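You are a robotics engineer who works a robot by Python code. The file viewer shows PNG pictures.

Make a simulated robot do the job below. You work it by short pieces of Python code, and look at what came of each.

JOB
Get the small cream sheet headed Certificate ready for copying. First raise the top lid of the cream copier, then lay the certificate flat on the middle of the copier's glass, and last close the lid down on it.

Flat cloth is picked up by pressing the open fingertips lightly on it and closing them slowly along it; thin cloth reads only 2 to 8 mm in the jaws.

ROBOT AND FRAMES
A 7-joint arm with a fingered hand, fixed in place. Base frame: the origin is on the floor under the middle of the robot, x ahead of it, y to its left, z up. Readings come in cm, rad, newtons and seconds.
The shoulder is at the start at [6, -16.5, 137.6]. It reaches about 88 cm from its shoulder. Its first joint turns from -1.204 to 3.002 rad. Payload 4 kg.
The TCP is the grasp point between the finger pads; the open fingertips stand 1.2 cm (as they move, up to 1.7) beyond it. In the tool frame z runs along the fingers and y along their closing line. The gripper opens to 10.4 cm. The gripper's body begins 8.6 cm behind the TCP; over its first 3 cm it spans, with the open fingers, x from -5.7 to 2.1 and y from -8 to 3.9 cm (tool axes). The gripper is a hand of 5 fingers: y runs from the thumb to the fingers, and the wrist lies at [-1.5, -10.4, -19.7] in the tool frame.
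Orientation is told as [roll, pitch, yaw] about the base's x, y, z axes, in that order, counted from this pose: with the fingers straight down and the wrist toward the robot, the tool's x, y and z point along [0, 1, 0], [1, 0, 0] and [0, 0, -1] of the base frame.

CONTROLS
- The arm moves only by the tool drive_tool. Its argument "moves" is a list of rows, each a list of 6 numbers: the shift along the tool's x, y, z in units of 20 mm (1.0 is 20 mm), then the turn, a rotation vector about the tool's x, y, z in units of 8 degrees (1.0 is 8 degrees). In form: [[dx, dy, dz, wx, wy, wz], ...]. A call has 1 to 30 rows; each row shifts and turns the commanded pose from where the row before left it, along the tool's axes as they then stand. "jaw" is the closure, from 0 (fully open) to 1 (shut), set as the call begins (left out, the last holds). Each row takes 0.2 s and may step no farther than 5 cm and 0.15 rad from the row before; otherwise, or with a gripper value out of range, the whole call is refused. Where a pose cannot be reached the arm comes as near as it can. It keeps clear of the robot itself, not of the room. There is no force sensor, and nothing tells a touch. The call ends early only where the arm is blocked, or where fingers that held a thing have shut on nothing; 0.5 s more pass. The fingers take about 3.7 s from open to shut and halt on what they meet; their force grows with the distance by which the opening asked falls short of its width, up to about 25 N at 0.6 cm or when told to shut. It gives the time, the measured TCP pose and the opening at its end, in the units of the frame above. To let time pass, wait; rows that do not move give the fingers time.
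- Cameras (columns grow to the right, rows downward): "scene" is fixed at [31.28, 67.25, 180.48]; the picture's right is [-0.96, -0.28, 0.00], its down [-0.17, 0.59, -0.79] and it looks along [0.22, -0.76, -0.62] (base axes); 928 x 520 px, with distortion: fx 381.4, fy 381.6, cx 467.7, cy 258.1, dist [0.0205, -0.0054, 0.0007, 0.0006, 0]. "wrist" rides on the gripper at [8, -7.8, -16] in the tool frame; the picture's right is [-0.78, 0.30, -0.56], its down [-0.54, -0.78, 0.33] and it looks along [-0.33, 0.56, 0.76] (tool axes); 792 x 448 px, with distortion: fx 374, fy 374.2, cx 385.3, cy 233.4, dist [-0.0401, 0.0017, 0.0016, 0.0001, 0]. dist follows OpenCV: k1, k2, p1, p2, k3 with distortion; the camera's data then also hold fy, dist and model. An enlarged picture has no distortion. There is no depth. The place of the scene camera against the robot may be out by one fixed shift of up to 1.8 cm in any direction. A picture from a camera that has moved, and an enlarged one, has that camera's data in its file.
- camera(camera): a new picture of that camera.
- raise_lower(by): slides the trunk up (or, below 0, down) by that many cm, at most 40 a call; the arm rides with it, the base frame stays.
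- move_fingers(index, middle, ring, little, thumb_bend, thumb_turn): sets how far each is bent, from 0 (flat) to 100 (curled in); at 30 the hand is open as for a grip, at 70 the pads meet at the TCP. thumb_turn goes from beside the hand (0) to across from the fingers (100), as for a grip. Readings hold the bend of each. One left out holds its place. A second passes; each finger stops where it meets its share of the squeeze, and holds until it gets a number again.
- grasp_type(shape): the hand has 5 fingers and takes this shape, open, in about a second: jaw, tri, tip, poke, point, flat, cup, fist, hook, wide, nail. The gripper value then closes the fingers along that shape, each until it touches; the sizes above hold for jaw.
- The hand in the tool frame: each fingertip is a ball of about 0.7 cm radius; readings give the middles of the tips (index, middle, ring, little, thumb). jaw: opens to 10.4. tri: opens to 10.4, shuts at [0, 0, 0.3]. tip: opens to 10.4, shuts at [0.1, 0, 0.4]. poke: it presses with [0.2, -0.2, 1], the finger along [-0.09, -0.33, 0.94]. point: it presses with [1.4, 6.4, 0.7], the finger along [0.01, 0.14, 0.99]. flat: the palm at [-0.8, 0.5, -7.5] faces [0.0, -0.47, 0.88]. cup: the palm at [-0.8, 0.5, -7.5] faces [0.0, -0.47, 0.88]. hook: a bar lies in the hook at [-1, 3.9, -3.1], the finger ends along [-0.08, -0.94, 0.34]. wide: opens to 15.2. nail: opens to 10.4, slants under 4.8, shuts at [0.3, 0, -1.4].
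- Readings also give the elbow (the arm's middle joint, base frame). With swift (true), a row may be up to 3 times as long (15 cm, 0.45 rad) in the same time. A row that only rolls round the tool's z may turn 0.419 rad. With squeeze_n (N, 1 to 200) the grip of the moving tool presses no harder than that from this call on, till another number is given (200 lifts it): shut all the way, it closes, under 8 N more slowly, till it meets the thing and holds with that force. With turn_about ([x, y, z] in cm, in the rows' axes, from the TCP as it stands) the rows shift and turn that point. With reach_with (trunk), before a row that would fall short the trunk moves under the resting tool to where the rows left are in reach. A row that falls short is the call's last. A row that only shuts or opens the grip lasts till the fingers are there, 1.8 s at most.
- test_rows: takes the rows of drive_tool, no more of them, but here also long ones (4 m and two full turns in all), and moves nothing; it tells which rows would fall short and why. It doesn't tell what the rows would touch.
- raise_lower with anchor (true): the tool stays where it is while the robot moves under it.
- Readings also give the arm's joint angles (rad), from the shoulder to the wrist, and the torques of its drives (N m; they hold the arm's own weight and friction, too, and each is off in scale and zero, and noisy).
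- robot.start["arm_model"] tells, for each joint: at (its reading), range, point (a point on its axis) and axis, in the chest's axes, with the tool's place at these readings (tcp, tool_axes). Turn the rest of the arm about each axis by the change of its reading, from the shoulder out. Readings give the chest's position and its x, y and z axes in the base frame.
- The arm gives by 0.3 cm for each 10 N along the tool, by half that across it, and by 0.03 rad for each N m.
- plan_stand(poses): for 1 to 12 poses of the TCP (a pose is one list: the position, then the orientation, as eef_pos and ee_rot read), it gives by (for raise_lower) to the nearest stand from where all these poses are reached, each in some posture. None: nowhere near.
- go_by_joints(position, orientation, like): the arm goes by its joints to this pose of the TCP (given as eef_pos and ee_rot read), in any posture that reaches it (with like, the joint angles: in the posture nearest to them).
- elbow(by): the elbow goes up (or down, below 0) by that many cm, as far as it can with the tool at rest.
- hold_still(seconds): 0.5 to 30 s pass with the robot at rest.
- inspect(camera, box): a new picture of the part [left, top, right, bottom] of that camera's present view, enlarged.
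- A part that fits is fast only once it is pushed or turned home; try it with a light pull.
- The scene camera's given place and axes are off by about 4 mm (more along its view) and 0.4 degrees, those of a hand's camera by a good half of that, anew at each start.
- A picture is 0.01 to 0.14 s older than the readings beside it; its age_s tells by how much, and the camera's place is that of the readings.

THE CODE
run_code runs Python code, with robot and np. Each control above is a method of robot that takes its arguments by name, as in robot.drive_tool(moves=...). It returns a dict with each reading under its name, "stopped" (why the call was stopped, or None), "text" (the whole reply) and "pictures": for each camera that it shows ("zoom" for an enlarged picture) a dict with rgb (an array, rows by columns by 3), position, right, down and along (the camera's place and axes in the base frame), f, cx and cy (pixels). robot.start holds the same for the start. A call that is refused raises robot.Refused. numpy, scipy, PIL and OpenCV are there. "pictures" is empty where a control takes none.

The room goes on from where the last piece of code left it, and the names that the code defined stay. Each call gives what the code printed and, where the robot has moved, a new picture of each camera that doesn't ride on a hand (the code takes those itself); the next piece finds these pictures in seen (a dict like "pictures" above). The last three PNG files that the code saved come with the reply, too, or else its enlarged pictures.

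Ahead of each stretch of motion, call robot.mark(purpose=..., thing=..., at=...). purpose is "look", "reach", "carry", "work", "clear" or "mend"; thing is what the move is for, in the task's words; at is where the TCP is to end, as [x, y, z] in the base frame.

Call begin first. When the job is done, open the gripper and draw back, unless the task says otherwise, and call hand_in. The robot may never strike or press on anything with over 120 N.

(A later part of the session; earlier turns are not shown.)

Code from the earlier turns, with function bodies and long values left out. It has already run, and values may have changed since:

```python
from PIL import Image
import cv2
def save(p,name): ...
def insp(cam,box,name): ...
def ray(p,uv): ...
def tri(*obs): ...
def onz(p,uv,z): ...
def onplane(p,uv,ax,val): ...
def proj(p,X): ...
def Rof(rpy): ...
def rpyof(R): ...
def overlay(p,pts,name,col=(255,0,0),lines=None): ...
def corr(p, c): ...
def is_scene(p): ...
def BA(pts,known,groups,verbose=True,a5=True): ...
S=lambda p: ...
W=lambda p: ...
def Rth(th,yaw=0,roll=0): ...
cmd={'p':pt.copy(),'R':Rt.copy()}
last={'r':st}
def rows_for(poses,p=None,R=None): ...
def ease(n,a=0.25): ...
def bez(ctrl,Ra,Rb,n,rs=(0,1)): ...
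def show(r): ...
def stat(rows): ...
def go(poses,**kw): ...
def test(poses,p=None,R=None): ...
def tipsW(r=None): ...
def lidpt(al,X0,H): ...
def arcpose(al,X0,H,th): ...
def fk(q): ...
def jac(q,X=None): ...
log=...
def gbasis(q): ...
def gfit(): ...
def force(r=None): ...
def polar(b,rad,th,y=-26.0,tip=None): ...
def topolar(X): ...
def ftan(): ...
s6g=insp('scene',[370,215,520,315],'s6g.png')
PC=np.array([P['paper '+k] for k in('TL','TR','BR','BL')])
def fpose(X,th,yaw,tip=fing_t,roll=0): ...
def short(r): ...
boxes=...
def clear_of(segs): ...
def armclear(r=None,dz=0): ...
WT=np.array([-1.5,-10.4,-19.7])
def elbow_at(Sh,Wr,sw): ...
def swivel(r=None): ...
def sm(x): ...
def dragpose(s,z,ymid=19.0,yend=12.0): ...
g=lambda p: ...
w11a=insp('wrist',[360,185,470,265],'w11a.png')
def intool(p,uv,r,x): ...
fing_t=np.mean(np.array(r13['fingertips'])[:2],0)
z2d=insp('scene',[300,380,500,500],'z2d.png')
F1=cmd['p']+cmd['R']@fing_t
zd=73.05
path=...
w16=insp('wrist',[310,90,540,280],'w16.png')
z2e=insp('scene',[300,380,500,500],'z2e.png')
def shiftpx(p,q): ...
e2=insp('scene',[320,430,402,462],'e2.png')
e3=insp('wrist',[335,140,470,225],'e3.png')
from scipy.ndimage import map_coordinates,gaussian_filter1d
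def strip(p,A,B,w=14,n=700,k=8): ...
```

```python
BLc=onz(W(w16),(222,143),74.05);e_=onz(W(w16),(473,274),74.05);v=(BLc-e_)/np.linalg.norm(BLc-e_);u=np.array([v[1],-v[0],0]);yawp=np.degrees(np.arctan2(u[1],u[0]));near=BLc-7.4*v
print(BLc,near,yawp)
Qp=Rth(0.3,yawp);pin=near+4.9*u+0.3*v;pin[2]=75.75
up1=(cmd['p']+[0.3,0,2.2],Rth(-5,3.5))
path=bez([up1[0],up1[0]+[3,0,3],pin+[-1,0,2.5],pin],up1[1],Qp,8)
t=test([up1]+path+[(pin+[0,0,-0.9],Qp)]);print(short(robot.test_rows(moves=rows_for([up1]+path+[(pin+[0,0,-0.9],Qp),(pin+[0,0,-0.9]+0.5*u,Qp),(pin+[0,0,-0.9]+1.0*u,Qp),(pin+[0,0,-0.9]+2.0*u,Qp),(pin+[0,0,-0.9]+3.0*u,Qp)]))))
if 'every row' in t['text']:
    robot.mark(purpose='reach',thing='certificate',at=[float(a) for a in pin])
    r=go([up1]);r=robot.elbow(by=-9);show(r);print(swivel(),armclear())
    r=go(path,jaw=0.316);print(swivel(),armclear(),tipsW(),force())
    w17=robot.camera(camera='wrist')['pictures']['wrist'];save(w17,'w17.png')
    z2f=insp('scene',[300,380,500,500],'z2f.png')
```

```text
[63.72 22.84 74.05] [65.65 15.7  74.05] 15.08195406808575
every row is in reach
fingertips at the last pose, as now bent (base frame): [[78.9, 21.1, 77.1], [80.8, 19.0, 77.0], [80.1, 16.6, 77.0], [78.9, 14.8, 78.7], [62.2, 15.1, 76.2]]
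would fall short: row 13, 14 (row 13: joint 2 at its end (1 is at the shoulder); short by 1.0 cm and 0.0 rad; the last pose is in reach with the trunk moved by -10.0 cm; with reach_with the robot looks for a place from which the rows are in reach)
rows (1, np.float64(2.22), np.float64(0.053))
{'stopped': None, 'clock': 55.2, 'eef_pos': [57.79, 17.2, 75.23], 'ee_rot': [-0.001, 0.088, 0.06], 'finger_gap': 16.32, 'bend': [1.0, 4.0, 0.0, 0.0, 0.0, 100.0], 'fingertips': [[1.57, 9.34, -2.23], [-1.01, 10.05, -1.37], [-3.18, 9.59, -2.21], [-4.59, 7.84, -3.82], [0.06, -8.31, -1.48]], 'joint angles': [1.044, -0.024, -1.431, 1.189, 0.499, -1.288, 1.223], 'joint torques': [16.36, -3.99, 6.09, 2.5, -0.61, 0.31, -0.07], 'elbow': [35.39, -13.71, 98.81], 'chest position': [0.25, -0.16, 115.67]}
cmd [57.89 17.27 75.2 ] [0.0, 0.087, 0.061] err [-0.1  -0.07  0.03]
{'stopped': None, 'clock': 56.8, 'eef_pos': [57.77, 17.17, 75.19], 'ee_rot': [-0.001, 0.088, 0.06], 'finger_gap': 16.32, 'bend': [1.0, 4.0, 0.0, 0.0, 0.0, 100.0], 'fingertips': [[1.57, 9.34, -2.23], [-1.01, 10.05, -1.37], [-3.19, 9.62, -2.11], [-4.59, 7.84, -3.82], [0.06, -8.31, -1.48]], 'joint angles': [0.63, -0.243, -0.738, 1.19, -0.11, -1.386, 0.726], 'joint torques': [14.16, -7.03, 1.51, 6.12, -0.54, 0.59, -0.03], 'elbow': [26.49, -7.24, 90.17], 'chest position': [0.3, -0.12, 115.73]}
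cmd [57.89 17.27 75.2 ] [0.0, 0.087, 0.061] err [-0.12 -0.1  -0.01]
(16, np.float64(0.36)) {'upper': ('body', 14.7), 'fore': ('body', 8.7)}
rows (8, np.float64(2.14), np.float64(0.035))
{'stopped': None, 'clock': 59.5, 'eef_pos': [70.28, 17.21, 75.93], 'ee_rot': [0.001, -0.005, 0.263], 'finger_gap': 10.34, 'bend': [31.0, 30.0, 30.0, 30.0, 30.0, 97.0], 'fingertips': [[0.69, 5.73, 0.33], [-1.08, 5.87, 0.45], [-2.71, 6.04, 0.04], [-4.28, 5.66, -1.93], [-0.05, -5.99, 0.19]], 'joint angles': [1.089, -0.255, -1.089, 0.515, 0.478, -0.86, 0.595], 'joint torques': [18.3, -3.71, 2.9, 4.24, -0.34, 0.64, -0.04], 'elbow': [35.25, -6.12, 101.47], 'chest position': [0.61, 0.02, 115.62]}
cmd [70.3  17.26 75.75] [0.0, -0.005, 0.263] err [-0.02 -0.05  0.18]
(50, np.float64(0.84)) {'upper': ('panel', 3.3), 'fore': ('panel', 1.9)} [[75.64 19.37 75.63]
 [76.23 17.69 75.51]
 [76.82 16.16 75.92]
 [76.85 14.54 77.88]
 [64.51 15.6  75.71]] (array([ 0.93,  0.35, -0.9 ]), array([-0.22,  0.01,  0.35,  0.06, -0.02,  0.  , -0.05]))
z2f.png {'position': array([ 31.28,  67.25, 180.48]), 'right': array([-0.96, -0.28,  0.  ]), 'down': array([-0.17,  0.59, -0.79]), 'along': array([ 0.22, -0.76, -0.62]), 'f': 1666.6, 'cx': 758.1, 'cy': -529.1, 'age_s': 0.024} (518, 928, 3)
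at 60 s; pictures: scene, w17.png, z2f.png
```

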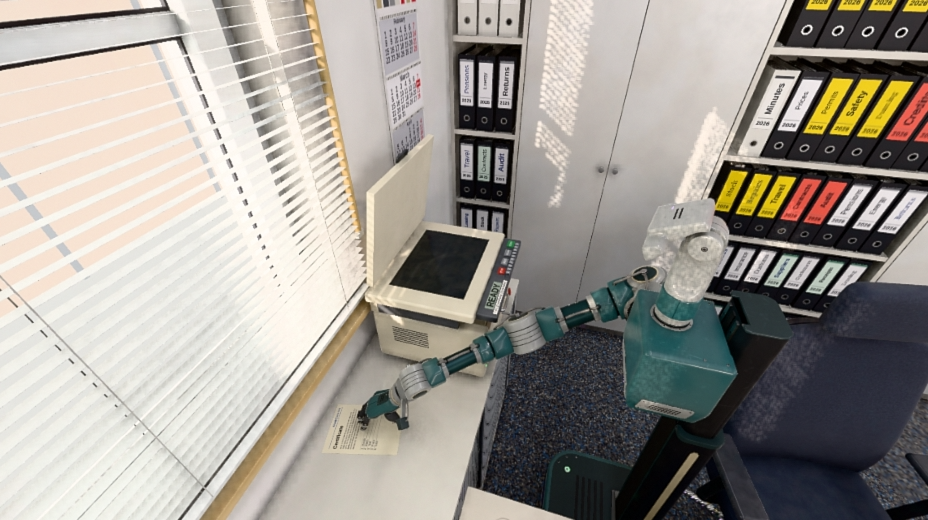

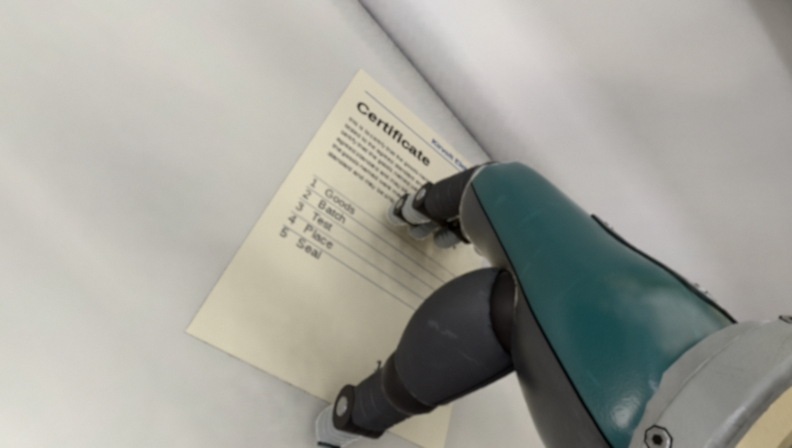

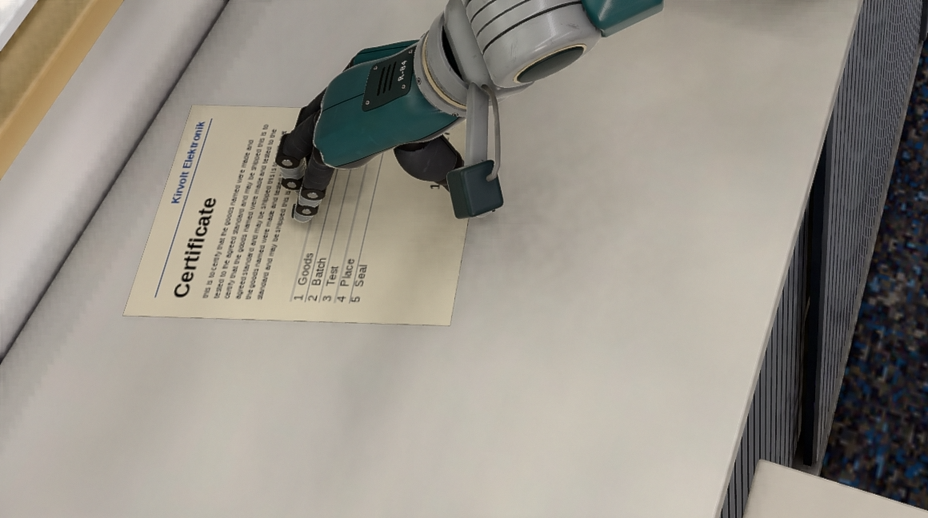

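```python
r17=last['r'];log.append((r17['joint angles'],r17['joint torques']))
pg=pin+[0,0,-1.05]
robot.mark(purpose='reach',thing='certificate',at=[float(a) for a in pg])
r=go([(pin+[0,0,-0.6],Qp),(pg,Qp)]);print(swivel(),armclear(),tipsW(),force())
r=go([(pg+u*0.7*s+[0,0,0.15*s],Qp) for s in(0.25,0.5,0.75,1)],jaw=0.52);print(swivel(),armclear(),tipsW(),force())
w18=robot.camera(camera='wrist')['pictures']['wrist'];save(w18,'w18.png')
z2g=insp('scene',[300,380,500,500],'z2g.png');shiftpx(z2f,z2g)
```

```text
rows (2, np.float64(0.6), np.float64(0.0))
{'stopped': None, 'clock': 60.4, 'eef_pos': [70.44, 17.27, 75.09], 'ee_rot': [-0.002, -0.016, 0.262], 'finger_gap': 10.28, 'bend': [31.0, 31.0, 30.0, 30.0, 30.0, 97.0], 'fingertips': [[0.69, 5.73, 0.33], [-1.07, 5.82, 0.39], [-2.71, 6.04, 0.04], [-4.28, 5.66, -1.93], [-0.05, -5.99, 0.19]], 'joint angles': [1.103, -0.262, -1.168, 0.475, 0.536, -0.812, 0.618], 'joint torques': [15.2, -2.83, 1.75, 2.22, -0.14, 0.35, -0.03], 'elbow': [35.41, -6.01, 102.05], 'chest position': [0.29, -0.14, 115.71]}
cmd [70.3  17.26 74.7 ] [0.0, -0.005, 0.263] err [0.14 0.01 0.39]
(58, np.float64(0.38)) {'upper': ('panel', 3.2), 'fore': ('panel', 1.9)} [[75.8  19.42 74.85]
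 [76.34 17.74 74.8 ]
 [76.98 16.22 75.15]
 [76.98 14.6  77.12]
 [64.67 15.67 74.8 ]] (array([ 2.46,  1.19, -7.32]), array([ 0.21,  0.02, -0.09, -0.15,  0.05,  0.01, -0.01]))
rows (4, np.float64(0.18), np.float64(0.0))
{'stopped': None, 'clock': 61.6, 'eef_pos': [71.07, 17.62, 75.22], 'ee_rot': [0.004, -0.011, 0.263], 'finger_gap': 3.91, 'bend': [54.0, 48.0, 42.0, 43.0, 64.0, 100.0], 'fingertips': [[0.54, 2.75, 0.35], [-1.12, 3.55, 0.41], [-2.74, 4.32, -0.02], [-4.16, 4.43, -1.22], [0.07, -1.11, 0.03]], 'joint angles': [1.157, -0.34, -1.223, 0.286, 0.667, -0.728, 0.546], 'joint torques': [13.02, -2.25, 0.95, 1.32, -0.12, -0.49, -0.16], 'elbow': [35.22, -3.33, 103.73], 'chest position': [0.23, -0.0, 115.77]}
cmd [70.98 17.45 74.85] [0.0, -0.005, 0.263] err [0.09 0.17 0.37]
(62, np.float64(0.11)) {'upper': ('panel', 4.2), 'fore': ('panel', 3.8)} [[73.59 18.86 74.9 ]
 [74.79 17.46 74.84]
 [75.95 16.1  75.28]
 [76.42 14.75 76.47]
 [69.98 17.4  75.18]] (array([-0.9 , -0.99, -8.22]), array([-0.08, -0.16, -0.09,  0.07, -0.04, -0.  , -0.05]))
z2g.png {'position': array([ 31.28,  67.25, 180.48]), 'right': array([-0.96, -0.28,  0.  ]), 'down': array([-0.17,  0.59, -0.79]), 'along': array([ 0.22, -0.76, -0.62]), 'f': 1666.6, 'cx': 758.1, 'cy': -529.1, 'age_s': 0.044} (518, 928, 3)
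0.93 -1 0
0.85 -1 0
at 62 s; pictures: scene, w18.png, z2g.png
```

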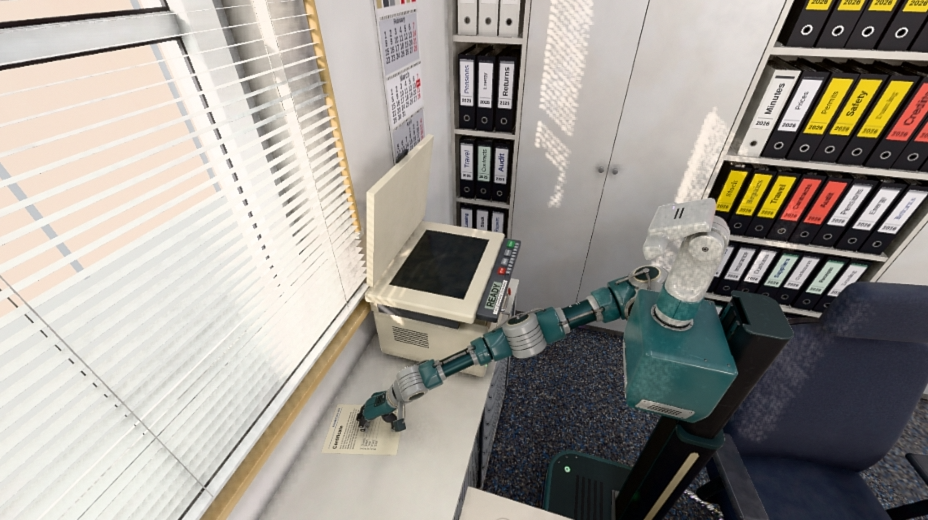

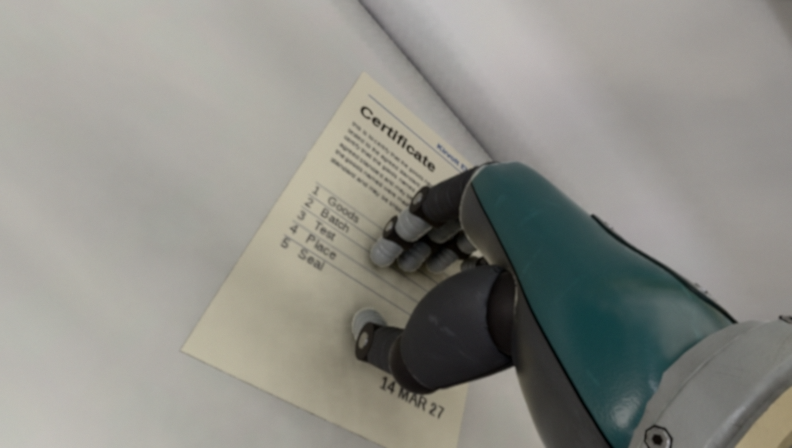

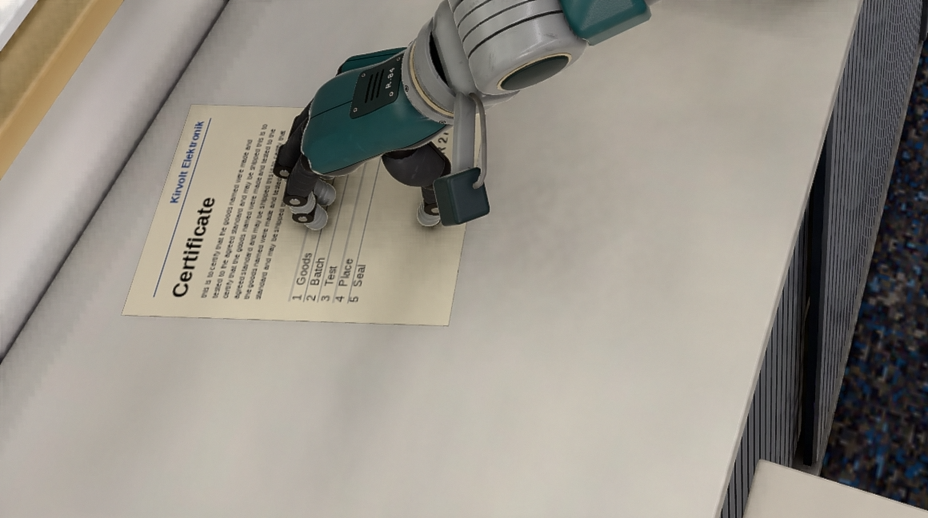

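```python
r=robot.hold_still(seconds=0.5);show(r);print(tipsW(),force())
z2h=insp('scene',[300,380,500,500],'z2h.png');shiftpx(z2g,z2h)
def pshift(p,q):
    a,b=g(p),g(q);out=[]
    for (x0,y0,x1,y1) in[(150,225,235,305),(165,112,245,200)]:
        m_=cv2.matchTemplate(b,a[y0:y1,x0:x1],cv2.TM_CCOEFF_NORMED);_,vv,_,l=cv2.minMaxLoc(m_)
        M=np.array([[1,0,l[0]],[0,1,l[1]]],np.float32)
        try: vv,M=cv2.findTransformECC(a[y0:y1,x0:x1],b,M,cv2.MOTION_TRANSLATION)
        except Exception: pass
        c=np.array([(x0+x1)/2,(y0+y1)/2]);out.append(np.r_[(onz(S(q),c+M[:,2]-[x0,y0],73.65)-onz(S(p),c,73.65))[:2],vv])
    return np.array(out).ravel()
def Z(): return robot.inspect(camera='scene',box=[300,380,500,500])['pictures']['zoom']
def goq(poses,**kw):
    r=robot.drive_tool(moves=rows_for(poses),**kw);cmd['p'],cmd['R']=np.array(poses[-1][0],float),poses[-1][1];last['r']=r
    if r['stopped']:print(r['text'])
    return r
p0=cmd['p'].copy();zprev=z2h
robot.mark(purpose='mend',thing='certificate',at=[float(a) for a in p0-2.7*u+[0,0,0.54]])
for k in range(3):
    r=goq([(p0+(-2.7*u+[0,0,0.54])*(k+s)/3,Qp) for s in(1/3,2/3,1)])
    zn=Z();print(k,'shift',pshift(zprev,zn),'z',tipsW()[:,2],'F',force()[0],swivel(),armclear());zprev=zn
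save(zn,'z2i.png');show(r);print(tipsW())
w19=robot.camera(camera='wrist')['pictures']['wrist'];save(w19,'w19.png')
```

```text
{'stopped': None, 'clock': 62.5, 'eef_pos': [71.02, 17.6, 75.18], 'ee_rot': [0.0, -0.01, 0.262], 'finger_gap': 7.34, 'bend': [42.0, 43.0, 42.0, 43.0, 41.0, 99.0], 'fingertips': [[0.55, 4.38, 0.42], [-1.1, 4.28, 0.23], [-2.68, 4.43, -0.04], [-4.16, 4.43, -1.22], [-0.03, -4.77, 0.35]], 'joint angles': [1.157, -0.344, -1.225, 0.279, 0.663, -0.728, 0.546], 'joint torques': [15.43, -3.03, 1.57, 1.23, -0.06, 0.22, -0.12], 'elbow': [34.82, -3.17, 103.76], 'chest position': [0.16, -0.0, 115.58]}
cmd [70.98 17.45 74.85] [0.0, -0.005, 0.263] err [0.04 0.15 0.33]
[[75.11 19.27 74.8 ]
 [75.44 17.65 74.99]
 [75.99 16.16 75.26]
 [76.36 14.73 76.44]
 [66.42 16.34 74.78]] (array([ 1.56,  0.49, -6.79]), array([ 0.43, -0.37,  0.31, -0.76,  0.11,  0.03, -0.08]))
z2h.png {'position': array([ 31.28,  67.25, 180.48]), 'right': array([-0.96, -0.28,  0.  ]), 'down': array([-0.17,  0.59, -0.79]), 'along': array([ 0.22, -0.76, -0.62]), 'f': 1666.6, 'cx': 758.1, 'cy': -529.1, 'age_s': 0.019} (518, 928, 3)
1.0 0 0
0.98 0 0
0 shift [-0.  0.  1.  0. -0.  1.] z [74.91 74.86 75.37 76.55 74.8 ] F [ 0.6   0.82 -6.25] (69, np.float64(0.37)) {'upper': ('panel', 2.4), 'fore': ('panel', 1.2)}
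clock: 64.4
eef_pos: [69.24, 17.51, 75.21]
ee_rot: [-0.003, -0.008, 0.265]
finger_gap: 6.98
shape: wide
bend: [42.0, 43.0, 42.0, 43.0, 43.0, 99.0]
fingertips: [[0.55, 4.38, 0.42], [-1.05, 4.16, 0.38], [-2.68, 4.43, -0.04], [-4.16, 4.43, -1.22], [0.01, -4.51, 0.28]]
joint angles: [1.145, -0.195, -1.395, 0.592, 0.688, -0.829, 0.74]
joint torques: [17.05, 1.21, 4.1, 0.66, -0.2, 0.49, -0.12]
elbow: [36.23, -7.77, 102.45]
joints allow a turn about the tool's z of: [0.349, -0.524]
trunk travel left (down, up): [-65.1, 25.9]
chest position: [0.15, 0.32, 115.64]
chest axes: [[1.0, 0.0014, -0.002], [-0.0014, 1.0, -0.002], [0.002, 0.002, 1.0]]
stopped in row 3: the held thing left the tool; the commanded pose is now the measured one
1 shift [-0.02 -0.    1.   -0.02 -0.    1.  ] z [74.82 74.87 75.29 76.48 74.89] F [ 3.87 -0.19 -5.44] (70, np.float64(0.25)) {'upper': ('panel', 2.3), 'fore': ('panel', 0.5)}
clock: 66.1
eef_pos: [67.65, 19.28, 75.32]
ee_rot: [0.002, -0.013, 0.281]
finger_gap: 7.06
shape: wide
bend: [42.0, 42.0, 42.0, 43.0, 43.0, 99.0]
fingertips: [[0.55, 4.38, 0.42], [-1.15, 4.38, 0.41], [-2.68, 4.43, -0.04], [-4.16, 4.43, -1.22], [0.01, -4.51, 0.28]]
joint angles: [1.145, -0.197, -1.449, 0.667, 0.674, -0.855, 0.822]
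joint torques: [17.72, -4.02, 3.92, 2.0, -0.44, 0.47, -0.05]
elbow: [36.3, -7.97, 102.31]
joints allow a turn about the tool's z of: [0.349, -0.524]
trunk travel left (down, up): [-65.1, 25.9]
chest position: [0.51, -0.1, 115.55]
chest axes: [[1.0, -0.002, -0.0036], [0.002, 1.0, 0.0004], [0.0036, -0.0004, 1.0]]
stopped in row 3: the arm was blocked; the commanded pose is now the measured one
2 shift [-0.  0.  1.  0. -0.  1.] z [74.96 74.96 75.41 76.59 74.98] F [ 0.84  0.47 -1.42] (72, np.float64(0.39)) {'upper': ('panel', 2.2), 'fore': ('panel', 0.8)}
{'stopped': 'stopped in row 3: the arm was blocked; the commanded pose is now the measured one', 'clock': 66.1, 'eef_pos': [67.65, 19.28, 75.32], 'ee_rot': [0.002, -0.013, 0.281], 'finger_gap': 7.06, 'bend': [42.0, 42.0, 42.0, 43.0, 43.0, 99.0], 'fingertips': [[0.55, 4.38, 0.42], [-1.15, 4.38, 0.41], [-2.68, 4.43, -0.04], [-4.16, 4.43, -1.22], [0.01, -4.51, 0.28]], 'joint angles': [1.145, -0.197, -1.449, 0.667, 0.674, -0.855, 0.822], 'joint torques': [17.72, -4.02, 3.92, 2.0, -0.44, 0.47, -0.05], 'elbow': [36.3, -7.97, 102.31], 'chest position': [0.51, -0.1, 115.55]}
cmd [68.37 16.74 75.39] [0.0, -0.005, 0.263] err [-0.72  2.54 -0.07]
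[[71.71 21.03 74.96]
 [72.18 19.39 74.96]
 [72.65 17.93 75.41]
 [73.05 16.5  76.59]
 [63.32 18.04 74.98]]
at 66 s; pictures: scene, z2h.png, z2i.png, w19.png
```

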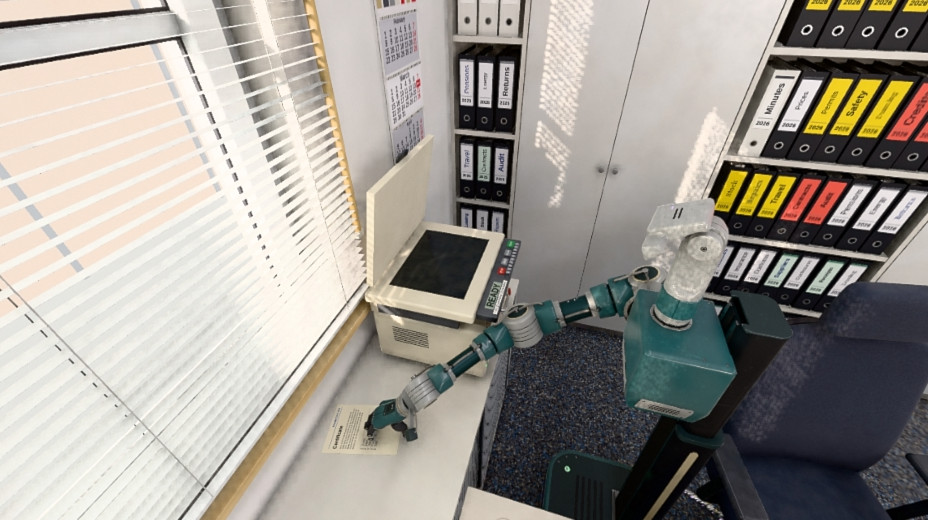

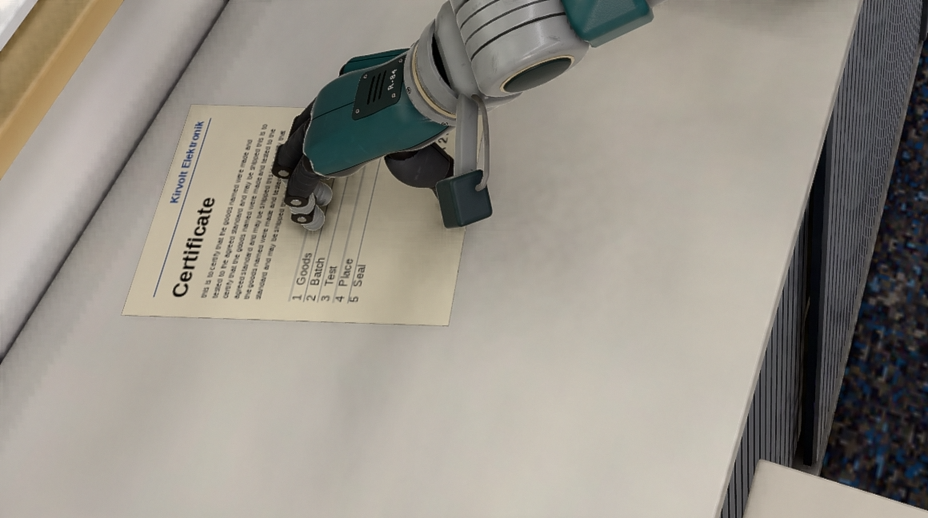

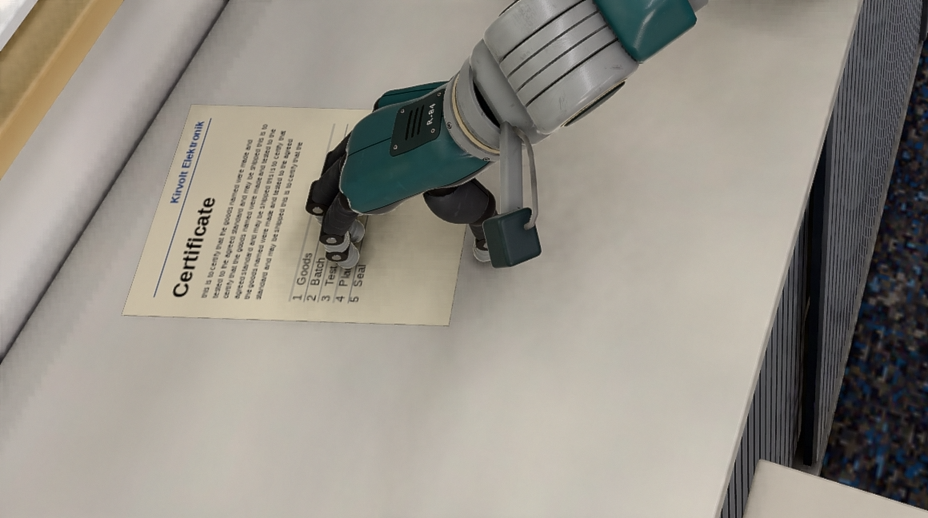

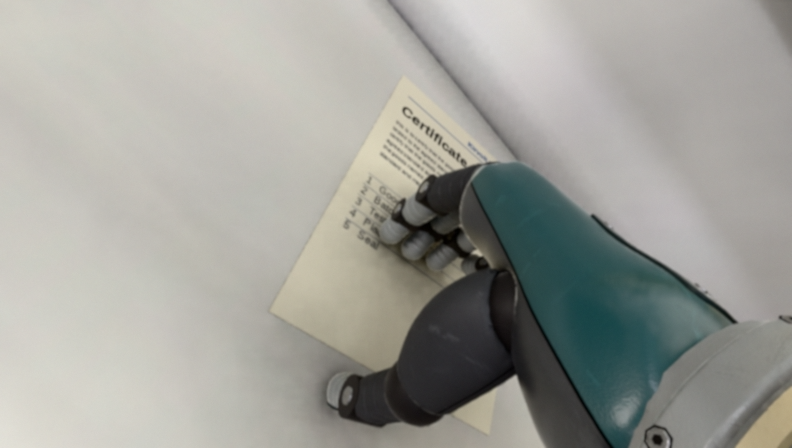

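```python
def sync():
    cmd['p']=np.array(last['r']['eef_pos'],float);cmd['R']=Rof(last['r']['ee_rot'])
sync()
def armclear(r=None,dz=0):
    r=r or last['r'];up=np.array([0,0,dz]);E=np.array(r['elbow'])+up
    Wr=np.array(r['eef_pos'])+Rof(r['ee_rot'])@WT+up;Sh=np.array(r['chest position'])+[5.86,-16.04,0]+up
    return clear_of({'upper':(Sh,E,5.5),'fore':(E,Wr,5.2)})
boxes['body']=([46.6,-47.5,73.6],[83.8,-7.3,99])
sa2=insp('scene',[455,265,565,365],'sa2.png')
robot.mark(purpose='mend',thing='certificate',at=[float(a) for a in cmd['p']])
r=robot.elbow(by=-5.5);show(r);print(swivel(),armclear(),tipsW(),force())
s20=insp('scene',[370,215,520,315],'s20.png')
a,b=g(s6g),g(s20)
for (x0,y0,x1,y1) in[(730,120,870,320),(130,300,260,400),(650,320,790,480)]:
    cc,M=cv2.findTransformECC(a[y0:y1,x0:x1],b[y0:y1,x0:x1],np.eye(2,3,dtype=np.float32),cv2.MOTION_TRANSLATION);print(round(cc,3),M[:,2])
```

```text
sa2.png {'position': array([ 31.28,  67.25, 180.48]), 'right': array([-0.96, -0.28,  0.  ]), 'down': array([-0.17,  0.59, -0.79]), 'along': array([ 0.22, -0.76, -0.62]), 'f': 1983.1, 'cx': 244.5, 'cy': -35.9, 'age_s': 0.03} (518, 928, 3)
{'stopped': None, 'clock': 67.8, 'eef_pos': [67.48, 19.38, 75.34], 'ee_rot': [0.004, -0.012, 0.28], 'finger_gap': 7.06, 'bend': [42.0, 42.0, 42.0, 43.0, 43.0, 99.0], 'fingertips': [[0.55, 4.38, 0.42], [-1.15, 4.38, 0.41], [-2.68, 4.43, -0.04], [-4.16, 4.43, -1.22], [0.01, -4.51, 0.28]], 'joint angles': [0.897, -0.323, -0.682, 0.677, 0.059, -0.963, 0.482], 'joint torques': [17.07, -6.07, 1.27, 6.78, -0.31, 0.67, 0.0], 'elbow': [31.81, -4.35, 97.23], 'chest position': [0.36, 0.0, 115.68]}
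cmd [67.65 19.28 75.32] [0.002, -0.013, 0.281] err [-0.17  0.1   0.02]
(21, np.float64(0.44)) {'upper': ('panel', 7.1), 'fore': ('panel', 5.0)} [[71.54 21.12 74.97]
 [72.01 19.49 74.98]
 [72.48 18.03 75.42]
 [72.87 16.6  76.6 ]
 [63.15 18.15 75.01]] (array([-0.05,  0.15,  0.5 ]), array([-0.48, -0.1 , -0.19,  0.28, -0.07,  0.  , -0.01]))
s20.png {'position': array([ 31.28,  67.25, 180.48]), 'right': array([-0.96, -0.28,  0.  ]), 'down': array([-0.17,  0.59, -0.79]), 'along': array([ 0.22, -0.76, -0.62]), 'f': 1979.8, 'cx': 581.5, 'cy': 223.4, 'age_s': 0.021} (518, 928, 3)
0.993 [ 0.05 -0.09]
0.999 [ 0.02 -0.03]
0.997 [ 0.08 -0.06]
at 68 s; pictures: scene, sa2.png, s20.png
```

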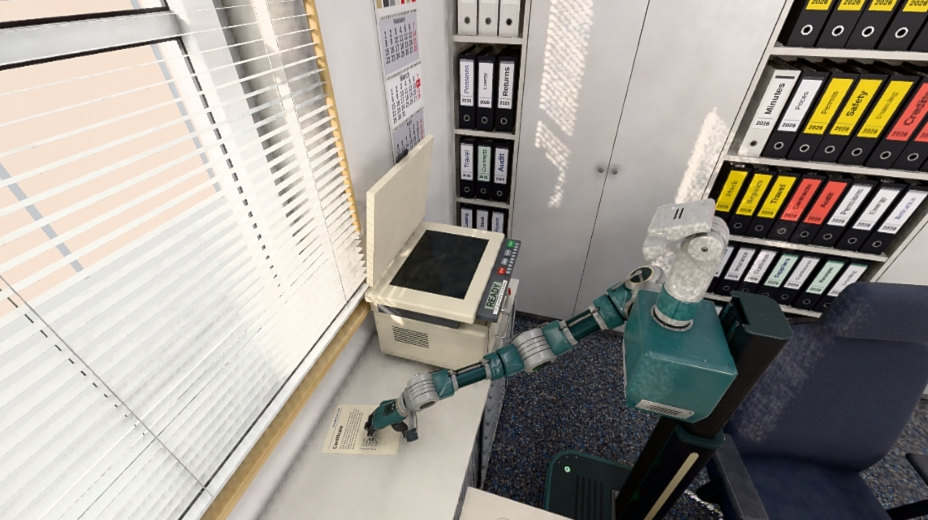

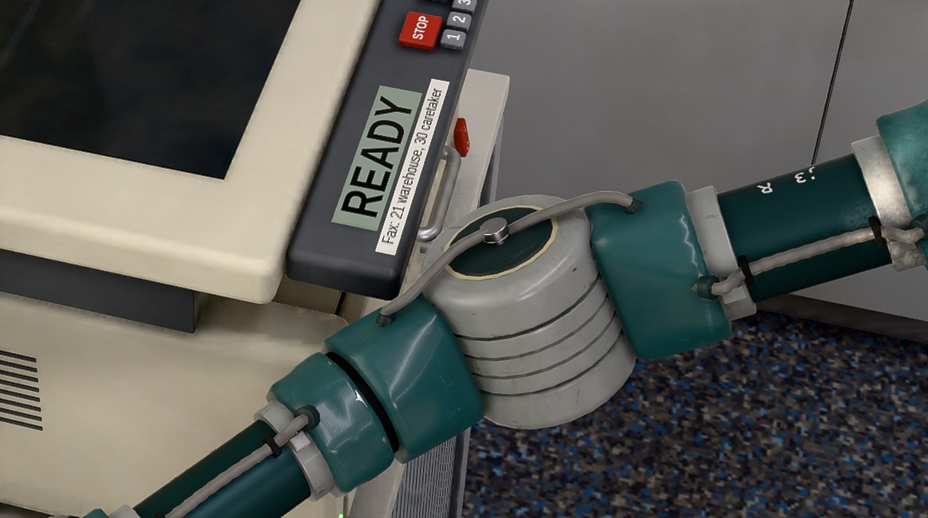

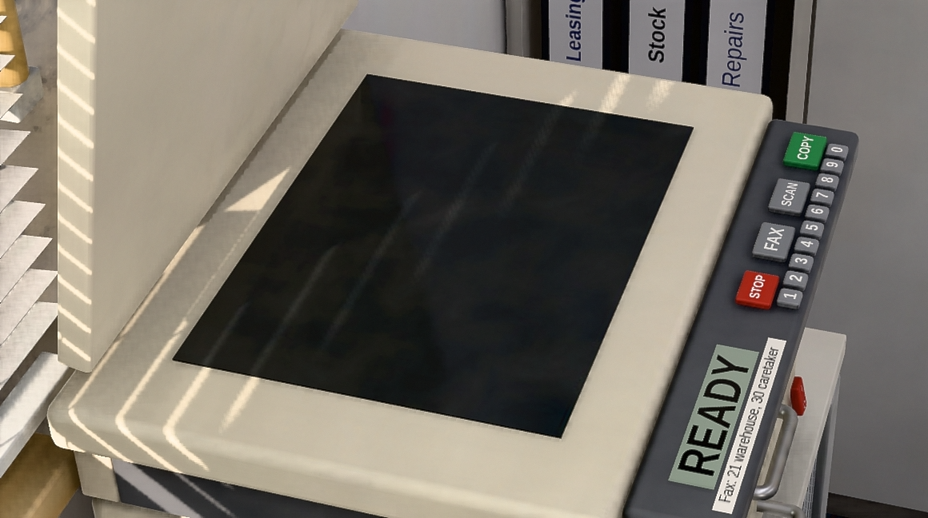

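```python
log.append((last['r']['joint angles'],last['r']['joint torques']))
def minclear(): c=armclear();return min(c['upper'][1],c['fore'][1])
def elbow_down(target=18):
    r=last['r'];Wr=np.array(r['eef_pos'])+Rof(r['ee_rot'])@WT;Sh=np.array(r['chest position'])+[5.86,-16.04,0]
    by=float(elbow_at(Sh,Wr,target)[2]-r['elbow'][2])
    r=robot.elbow(by=by);last['r']=r;print('elbow',round(by,1),r['stopped'],swivel(),armclear())
near=near+0.03*u
th_t=np.array(last['r']['fingertips'][4]);T0=tipsW()[4];print((T0-near)@u,(T0-near)@v)
def tp(s,z,th=7,lat=2.8): 
    X=near+s*u+lat*v;X[2]=z;return fpose(X,th,yawp,tip=th_t)
zprev=Z()
robot.mark(purpose='reach',thing='certificate',at=[float(a) for a in tp(0.3,74.6)[0]])
for ps in([tp(-1.5,74.9,4),tp(-1.1,74.58)],[tp(-0.8,74.58),tp(-0.5,74.58)],[tp(-0.25,74.58),tp(0,74.58)],[tp(0.25,74.58),tp(0.5,74.58)]):
    if minclear()<2.3: print('elbow near');break
    r=goq(ps);zn=Z();sft=pshift(zprev,zn)
    print('thumb s',round((tipsW()[4]-near)@u,2),'shift',sft,'z',tipsW()[:,2],'F',force()[0],swivel(),minclear(),r['fingertips'][4])
    if r['stopped'] or abs(sft[0])>0.25: break
w21=insp('wrist',[260,320,420,448],'w21.png');save(zn,'z21.png')
```

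```text
-1.8097125493025144 3.013393727855735
thumb s -1.33 shift [ 0.    0.    1.    0.   -0.01  1.  ] z [75.84 75.85 76.29 77.46 74.87] F [ 1.35  1.02 -3.94] (27, np.float64(0.55)) 5.0 [-0.06, -4.55, 0.31]
thumb s -0.62 shift [ 0.    0.    1.    0.01 -0.    1.  ] z [75.76 75.76 76.19 77.35 74.95] F [ 3.3   1.51 -5.61] (30, np.float64(0.57)) 4.3 [0.02, -4.56, 0.2]
thumb s 0.13 shift [ 0.  0.  1.  0. -0.  1.] z [75.82 75.82 76.27 77.44 74.82] F [ 3.66  0.66 -6.14] (37, np.float64(0.32)) 3.4 [0.1, -4.28, 0.36]
thumb s 0.33 shift [ 0.07  0.    1.    0.08 -0.    1.  ] z [75.74 75.75 76.21 77.38 74.79] F [ 2.93  0.66 -5.32] (40, np.float64(0.55)) 3.1 [0.08, -4.5, 0.32]
w21.png {'position': array([58.25, 25.18, 90.65]), 'right': array([ 0.42, -0.69,  0.59]), 'down': array([-0.57, -0.71, -0.42]), 'along': array([ 0.7 , -0.16, -0.69]), 'f': 1276.5, 'cx': 553.3, 'cy': -295.9, 'age_s': 0.037} (447, 792, 3)
at 71 s; pictures: scene, w21.png, z21.png
```

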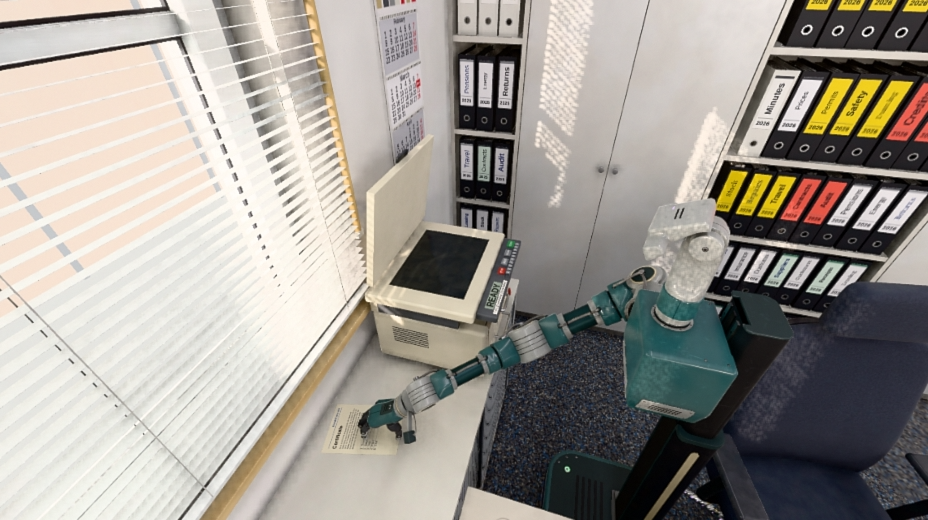

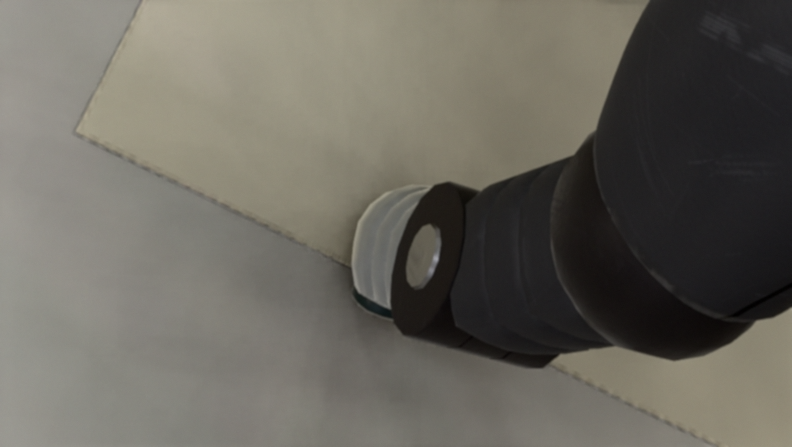

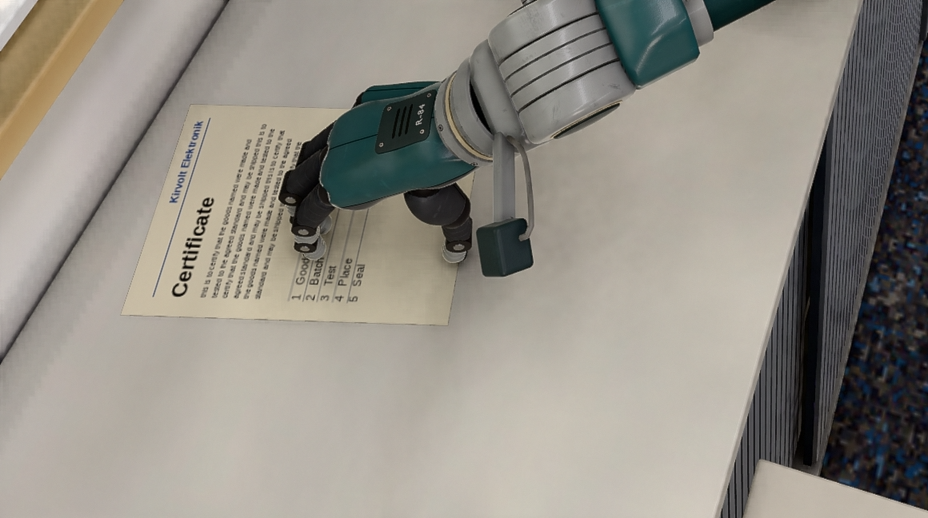

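```python
print('edge',[(onz(W(w21),uv,74.05)-near)@u for uv in[(76,131),(348,266),(715,444)]],'ball',(onz(W(w21),(414,250),74.87)-near)@u,proj(W(w21),tipsW()[4]))
r=goq([tp(0.7,74.58),tp(0.92,74.58)]);zn2=Z();sft=pshift(zprev,zn2)
print('thumb s',round((tipsW()[4]-near)@u,2),'shift',sft,'z',tipsW()[:,2],'F',force()[0],swivel(),minclear(),r['fingertips'][4])
w22=insp('wrist',[260,320,420,448],'w22.png');s22=insp('scene',[375,420,420,448],'s22.png')
```

```text
edge [np.float64(0.010620545168936053), np.float64(-0.06317153950778101), np.float64(-0.13184700300168078)] ball 0.2310206980961295 [420.19 246.64]
thumb s 0.74 shift [ 0.55  0.    0.99  0.52 -0.02  0.98] z [75.83 75.85 76.3  77.48 74.88] F [ 5.43  2.11 -6.97] (47, np.float64(0.2)) 2.4 [0.08, -4.5, 0.32]
w22.png {'position': array([58.58, 25.17, 90.59]), 'right': array([ 0.42, -0.69,  0.59]), 'down': array([-0.57, -0.71, -0.42]), 'along': array([ 0.71, -0.16, -0.69]), 'f': 1276.5, 'cx': 553.3, 'cy': -295.9, 'age_s': 0.027} (447, 792, 3)
s22.png {'position': array([ 31.28,  67.25, 180.48]), 'right': array([-0.96, -0.28,  0.  ]), 'down': array([-0.17,  0.59, -0.79]), 'along': array([ 0.22, -0.76, -0.62]), 'f': 6032.5, 'cx': 1569.8, 'cy': -2506.3, 'age_s': 0.03} (518, 928, 3)
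at 72 s; pictures: scene, w22.png, s22.png
```

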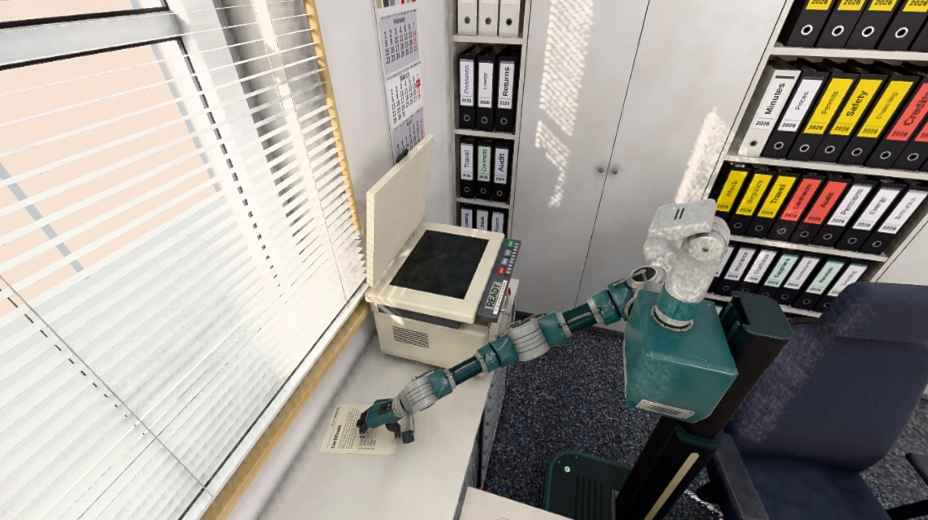

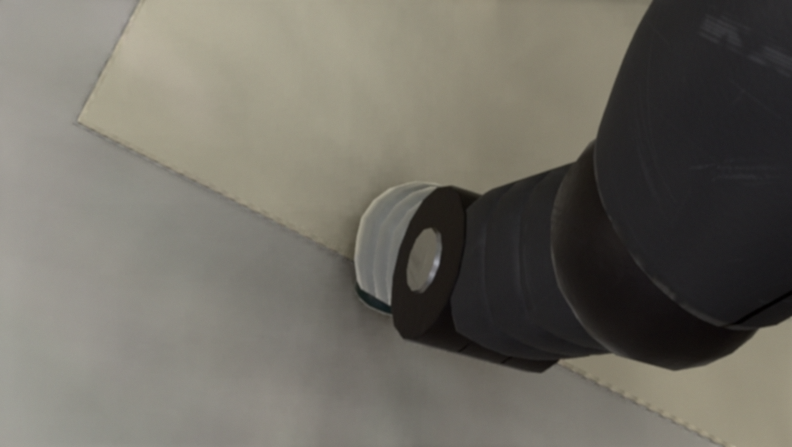

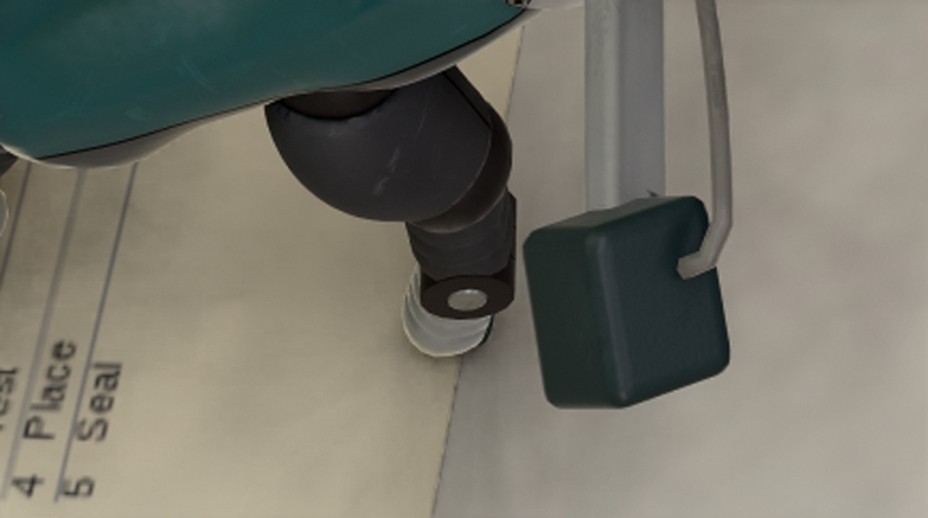

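```python
print('thumb IP',intool(W(w22),(425,257),last['r'],0.95),last['r']['fingertips'][4])
robot.mark(purpose='work',thing='certificate',at=[float(a) for a in cmd['p']])
elbow_down(15)
def rep(tag,zref):
    zn=Z();T=tipsW();print(tag,'s',(T-near)@u,'shift',pshift(zref,zn),'z',T[:,2],'F',force()[0],swivel(),minclear(),last['r']['bend']);return zn
zA=rep('elbow',zn2)
X=near+1.0*u+2.8*v;X[2]=74.5
r=goq([fpose(X+[0,0,0.05],3,yawp,tip=th_t,roll=3),fpose(X,-0.3,yawp,tip=th_t,roll=6)]);zB=rep('pin',zn2)
r=robot.move_fingers(thumb_bend=50);last['r']=r;zC=rep('thumb',zn2)
w23=robot.camera(camera='wrist')['pictures']['wrist'];save(w23,'w23.png');w23a=insp('wrist',[260,320,420,448],'w23a.png');save(zC,'z23.png')
```

```text
thumb IP [ 0.95 -5.05 -1.64] [0.08, -4.5, 0.32]
elbow -2.1 None (23, np.float64(0.2)) {'upper': ('panel', 6.5), 'fore': ('panel', 4.8)}
elbow s [9.74 9.73 9.73 9.58 1.06] shift [ 0.23 -0.    1.    0.21 -0.01  0.99] z [75.77 75.78 76.23 77.4  74.77] F [ 4.17  2.15 -6.71] (23, np.float64(0.2)) 4.8 [42.0, 42.0, 42.0, 43.0, 43.0, 99.0]
pin s [9.96 9.76 9.99 9.97 1.19] shift [ 0.25 -0.01  1.    0.23 -0.02  0.99] z [74.97 74.85 75.09 76.11 74.83] F [ 1.21  1.41 -9.83] (32, np.float64(2.23)) 4.6 [42.0, 43.0, 42.0, 43.0, 41.0, 98.0]
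thumb s [10.    9.81 10.04 10.02  1.95] shift [ 0.25 -0.01  1.    0.23 -0.02  0.99] z [74.98 74.86 75.1  76.13 74.95] F [  1.71   1.41 -10.32] (40, np.float64(2.14)) 4.5 [42.0, 44.0, 42.0, 43.0, 48.0, 99.0]
w23a.png {'position': array([61.07, 23.99, 91.76]), 'right': array([ 0.49, -0.73,  0.48]), 'down': array([-0.62, -0.68, -0.4 ]), 'along': array([ 0.61, -0.1 , -0.78]), 'f': 1276.5, 'cx': 553.3, 'cy': -295.9, 'age_s': 0.022} (447, 792, 3)
at 76 s; pictures: scene, w23.png, w23a.png, z23.png
```

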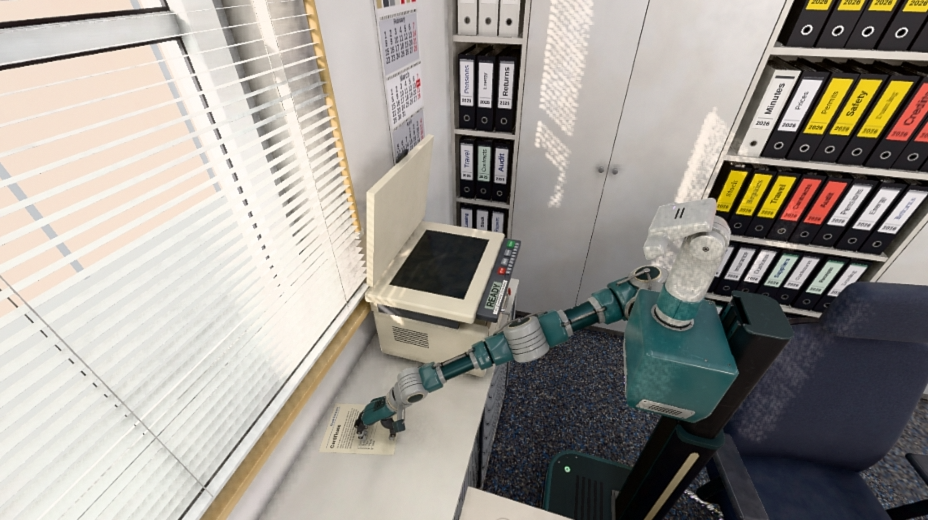

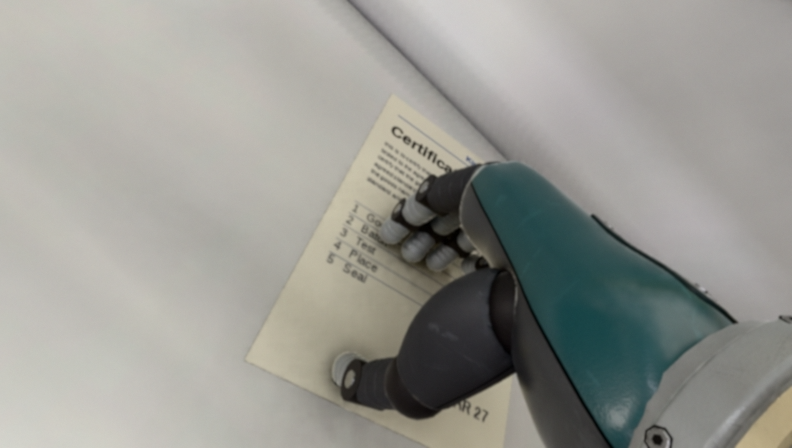

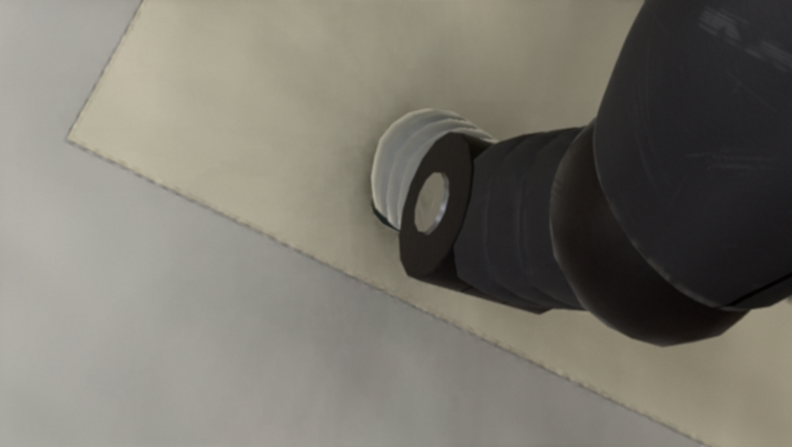

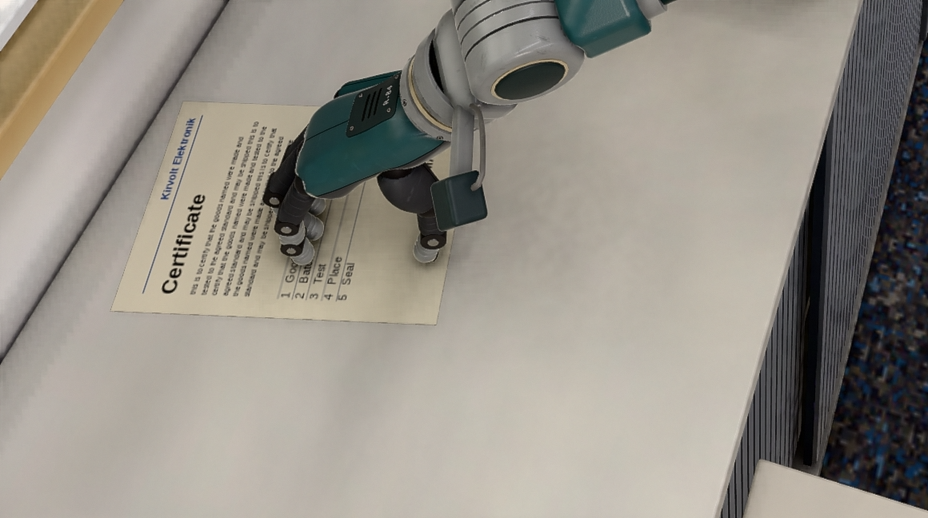

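```python
near=near+0.85*u
th_t=np.array([-0.05,-5.95,0.2])
def tq(s,z,th=20,lat=2.2,yaw=None):
    X=near+s*u+lat*v;X[2]=z;return fpose(X,th,yawp if yaw is None else yaw,tip=th_t)
end=tq(2.5,75.9)
path=bez([cmd['p'],cmd['p']+[0,0,2.2],end[0]+[-0.5,0,0.3],end[0]],cmd['R'],end[1],5)
t=test(path+[tq(2.5,74.4)])
if 'every row' in t['text']:
    robot.mark(purpose='reach',thing='certificate',at=[float(a) for a in tq(2.5,74.4)[0]])
    r=goq(path,jaw=0.316);zA=rep('over',zC)
    elbow_down(12);log.append((last['r']['joint angles'],last['r']['joint torques']))
    robot.mark(purpose='work',thing='certificate',at=[float(a) for a in tq(1.0,74.4)[0]])
    r=goq([tq(2.5,74.9),tq(2.5,74.42),tq(2.0,74.42),tq(1.5,74.42),tq(1.0,74.42)]);zB=rep('drag',zA);show(r)
    w24=robot.camera(camera='wrist')['pictures']['wrist'];save(w24,'w24.png');save(zB,'z24.png')
```

```text
every row is in reach
fingertips at the last pose, as now bent (base frame): [[77.6, 21.8, 77.8], [77.8, 20.1, 77.8], [78.3, 18.6, 78.1], [78.2, 17.0, 79.4], [70.4, 19.4, 75.1]]
over s [13.51 13.5  13.51 12.53  2.3 ] shift [0.01 0.   0.98 9.62 4.06 0.44] z [80.04 80.07 80.27 82.07 76.07] F [ 3.64  1.21 -2.88] (75, np.float64(0.39)) -0.0 [30.0, 30.0, 30.0, 30.0, 30.0, 97.0]
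elbow -5.5 None (13, np.float64(0.34)) {'upper': ('panel', 7.9), 'fore': ('panel', 5.9)}
drag s [12.13 12.12 12.14 11.15  1.02] shift [ 0.    0.    0.98 -2.2   0.23  0.91] z [78.69 78.72 78.92 80.72 74.76] F [ 2.55  1.64 -5.58] (21, np.float64(0.4)) 5.9 [30.0, 30.0, 30.0, 30.0, 20.0, 97.0]
{'stopped': None, 'clock': 80.9, 'eef_pos': [72.18, 19.86, 76.96], 'ee_rot': [0.004, -0.35, 0.259], 'finger_gap': 10.17, 'bend': [30.0, 30.0, 30.0, 30.0, 20.0, 97.0], 'fingertips': [[0.66, 5.87, 0.3], [-1.17, 5.88, 0.27], [-2.67, 5.97, 0.08], [-4.33, 5.67, -1.95], [0.04, -5.91, 0.18]], 'joint angles': [0.843, -0.3, -0.707, 0.689, -0.243, -0.649, 0.721], 'joint torques': [13.83, -5.26, 0.94, 4.61, -0.23, 0.43, -0.07], 'elbow': [30.82, -5.28, 95.42], 'chest position': [0.29, 0.02, 115.69]}
cmd [72.21 19.8  76.64] [0.0, -0.349, 0.263] err [-0.03  0.06  0.32]
at 81 s; pictures: scene, w24.png, z24.png
```

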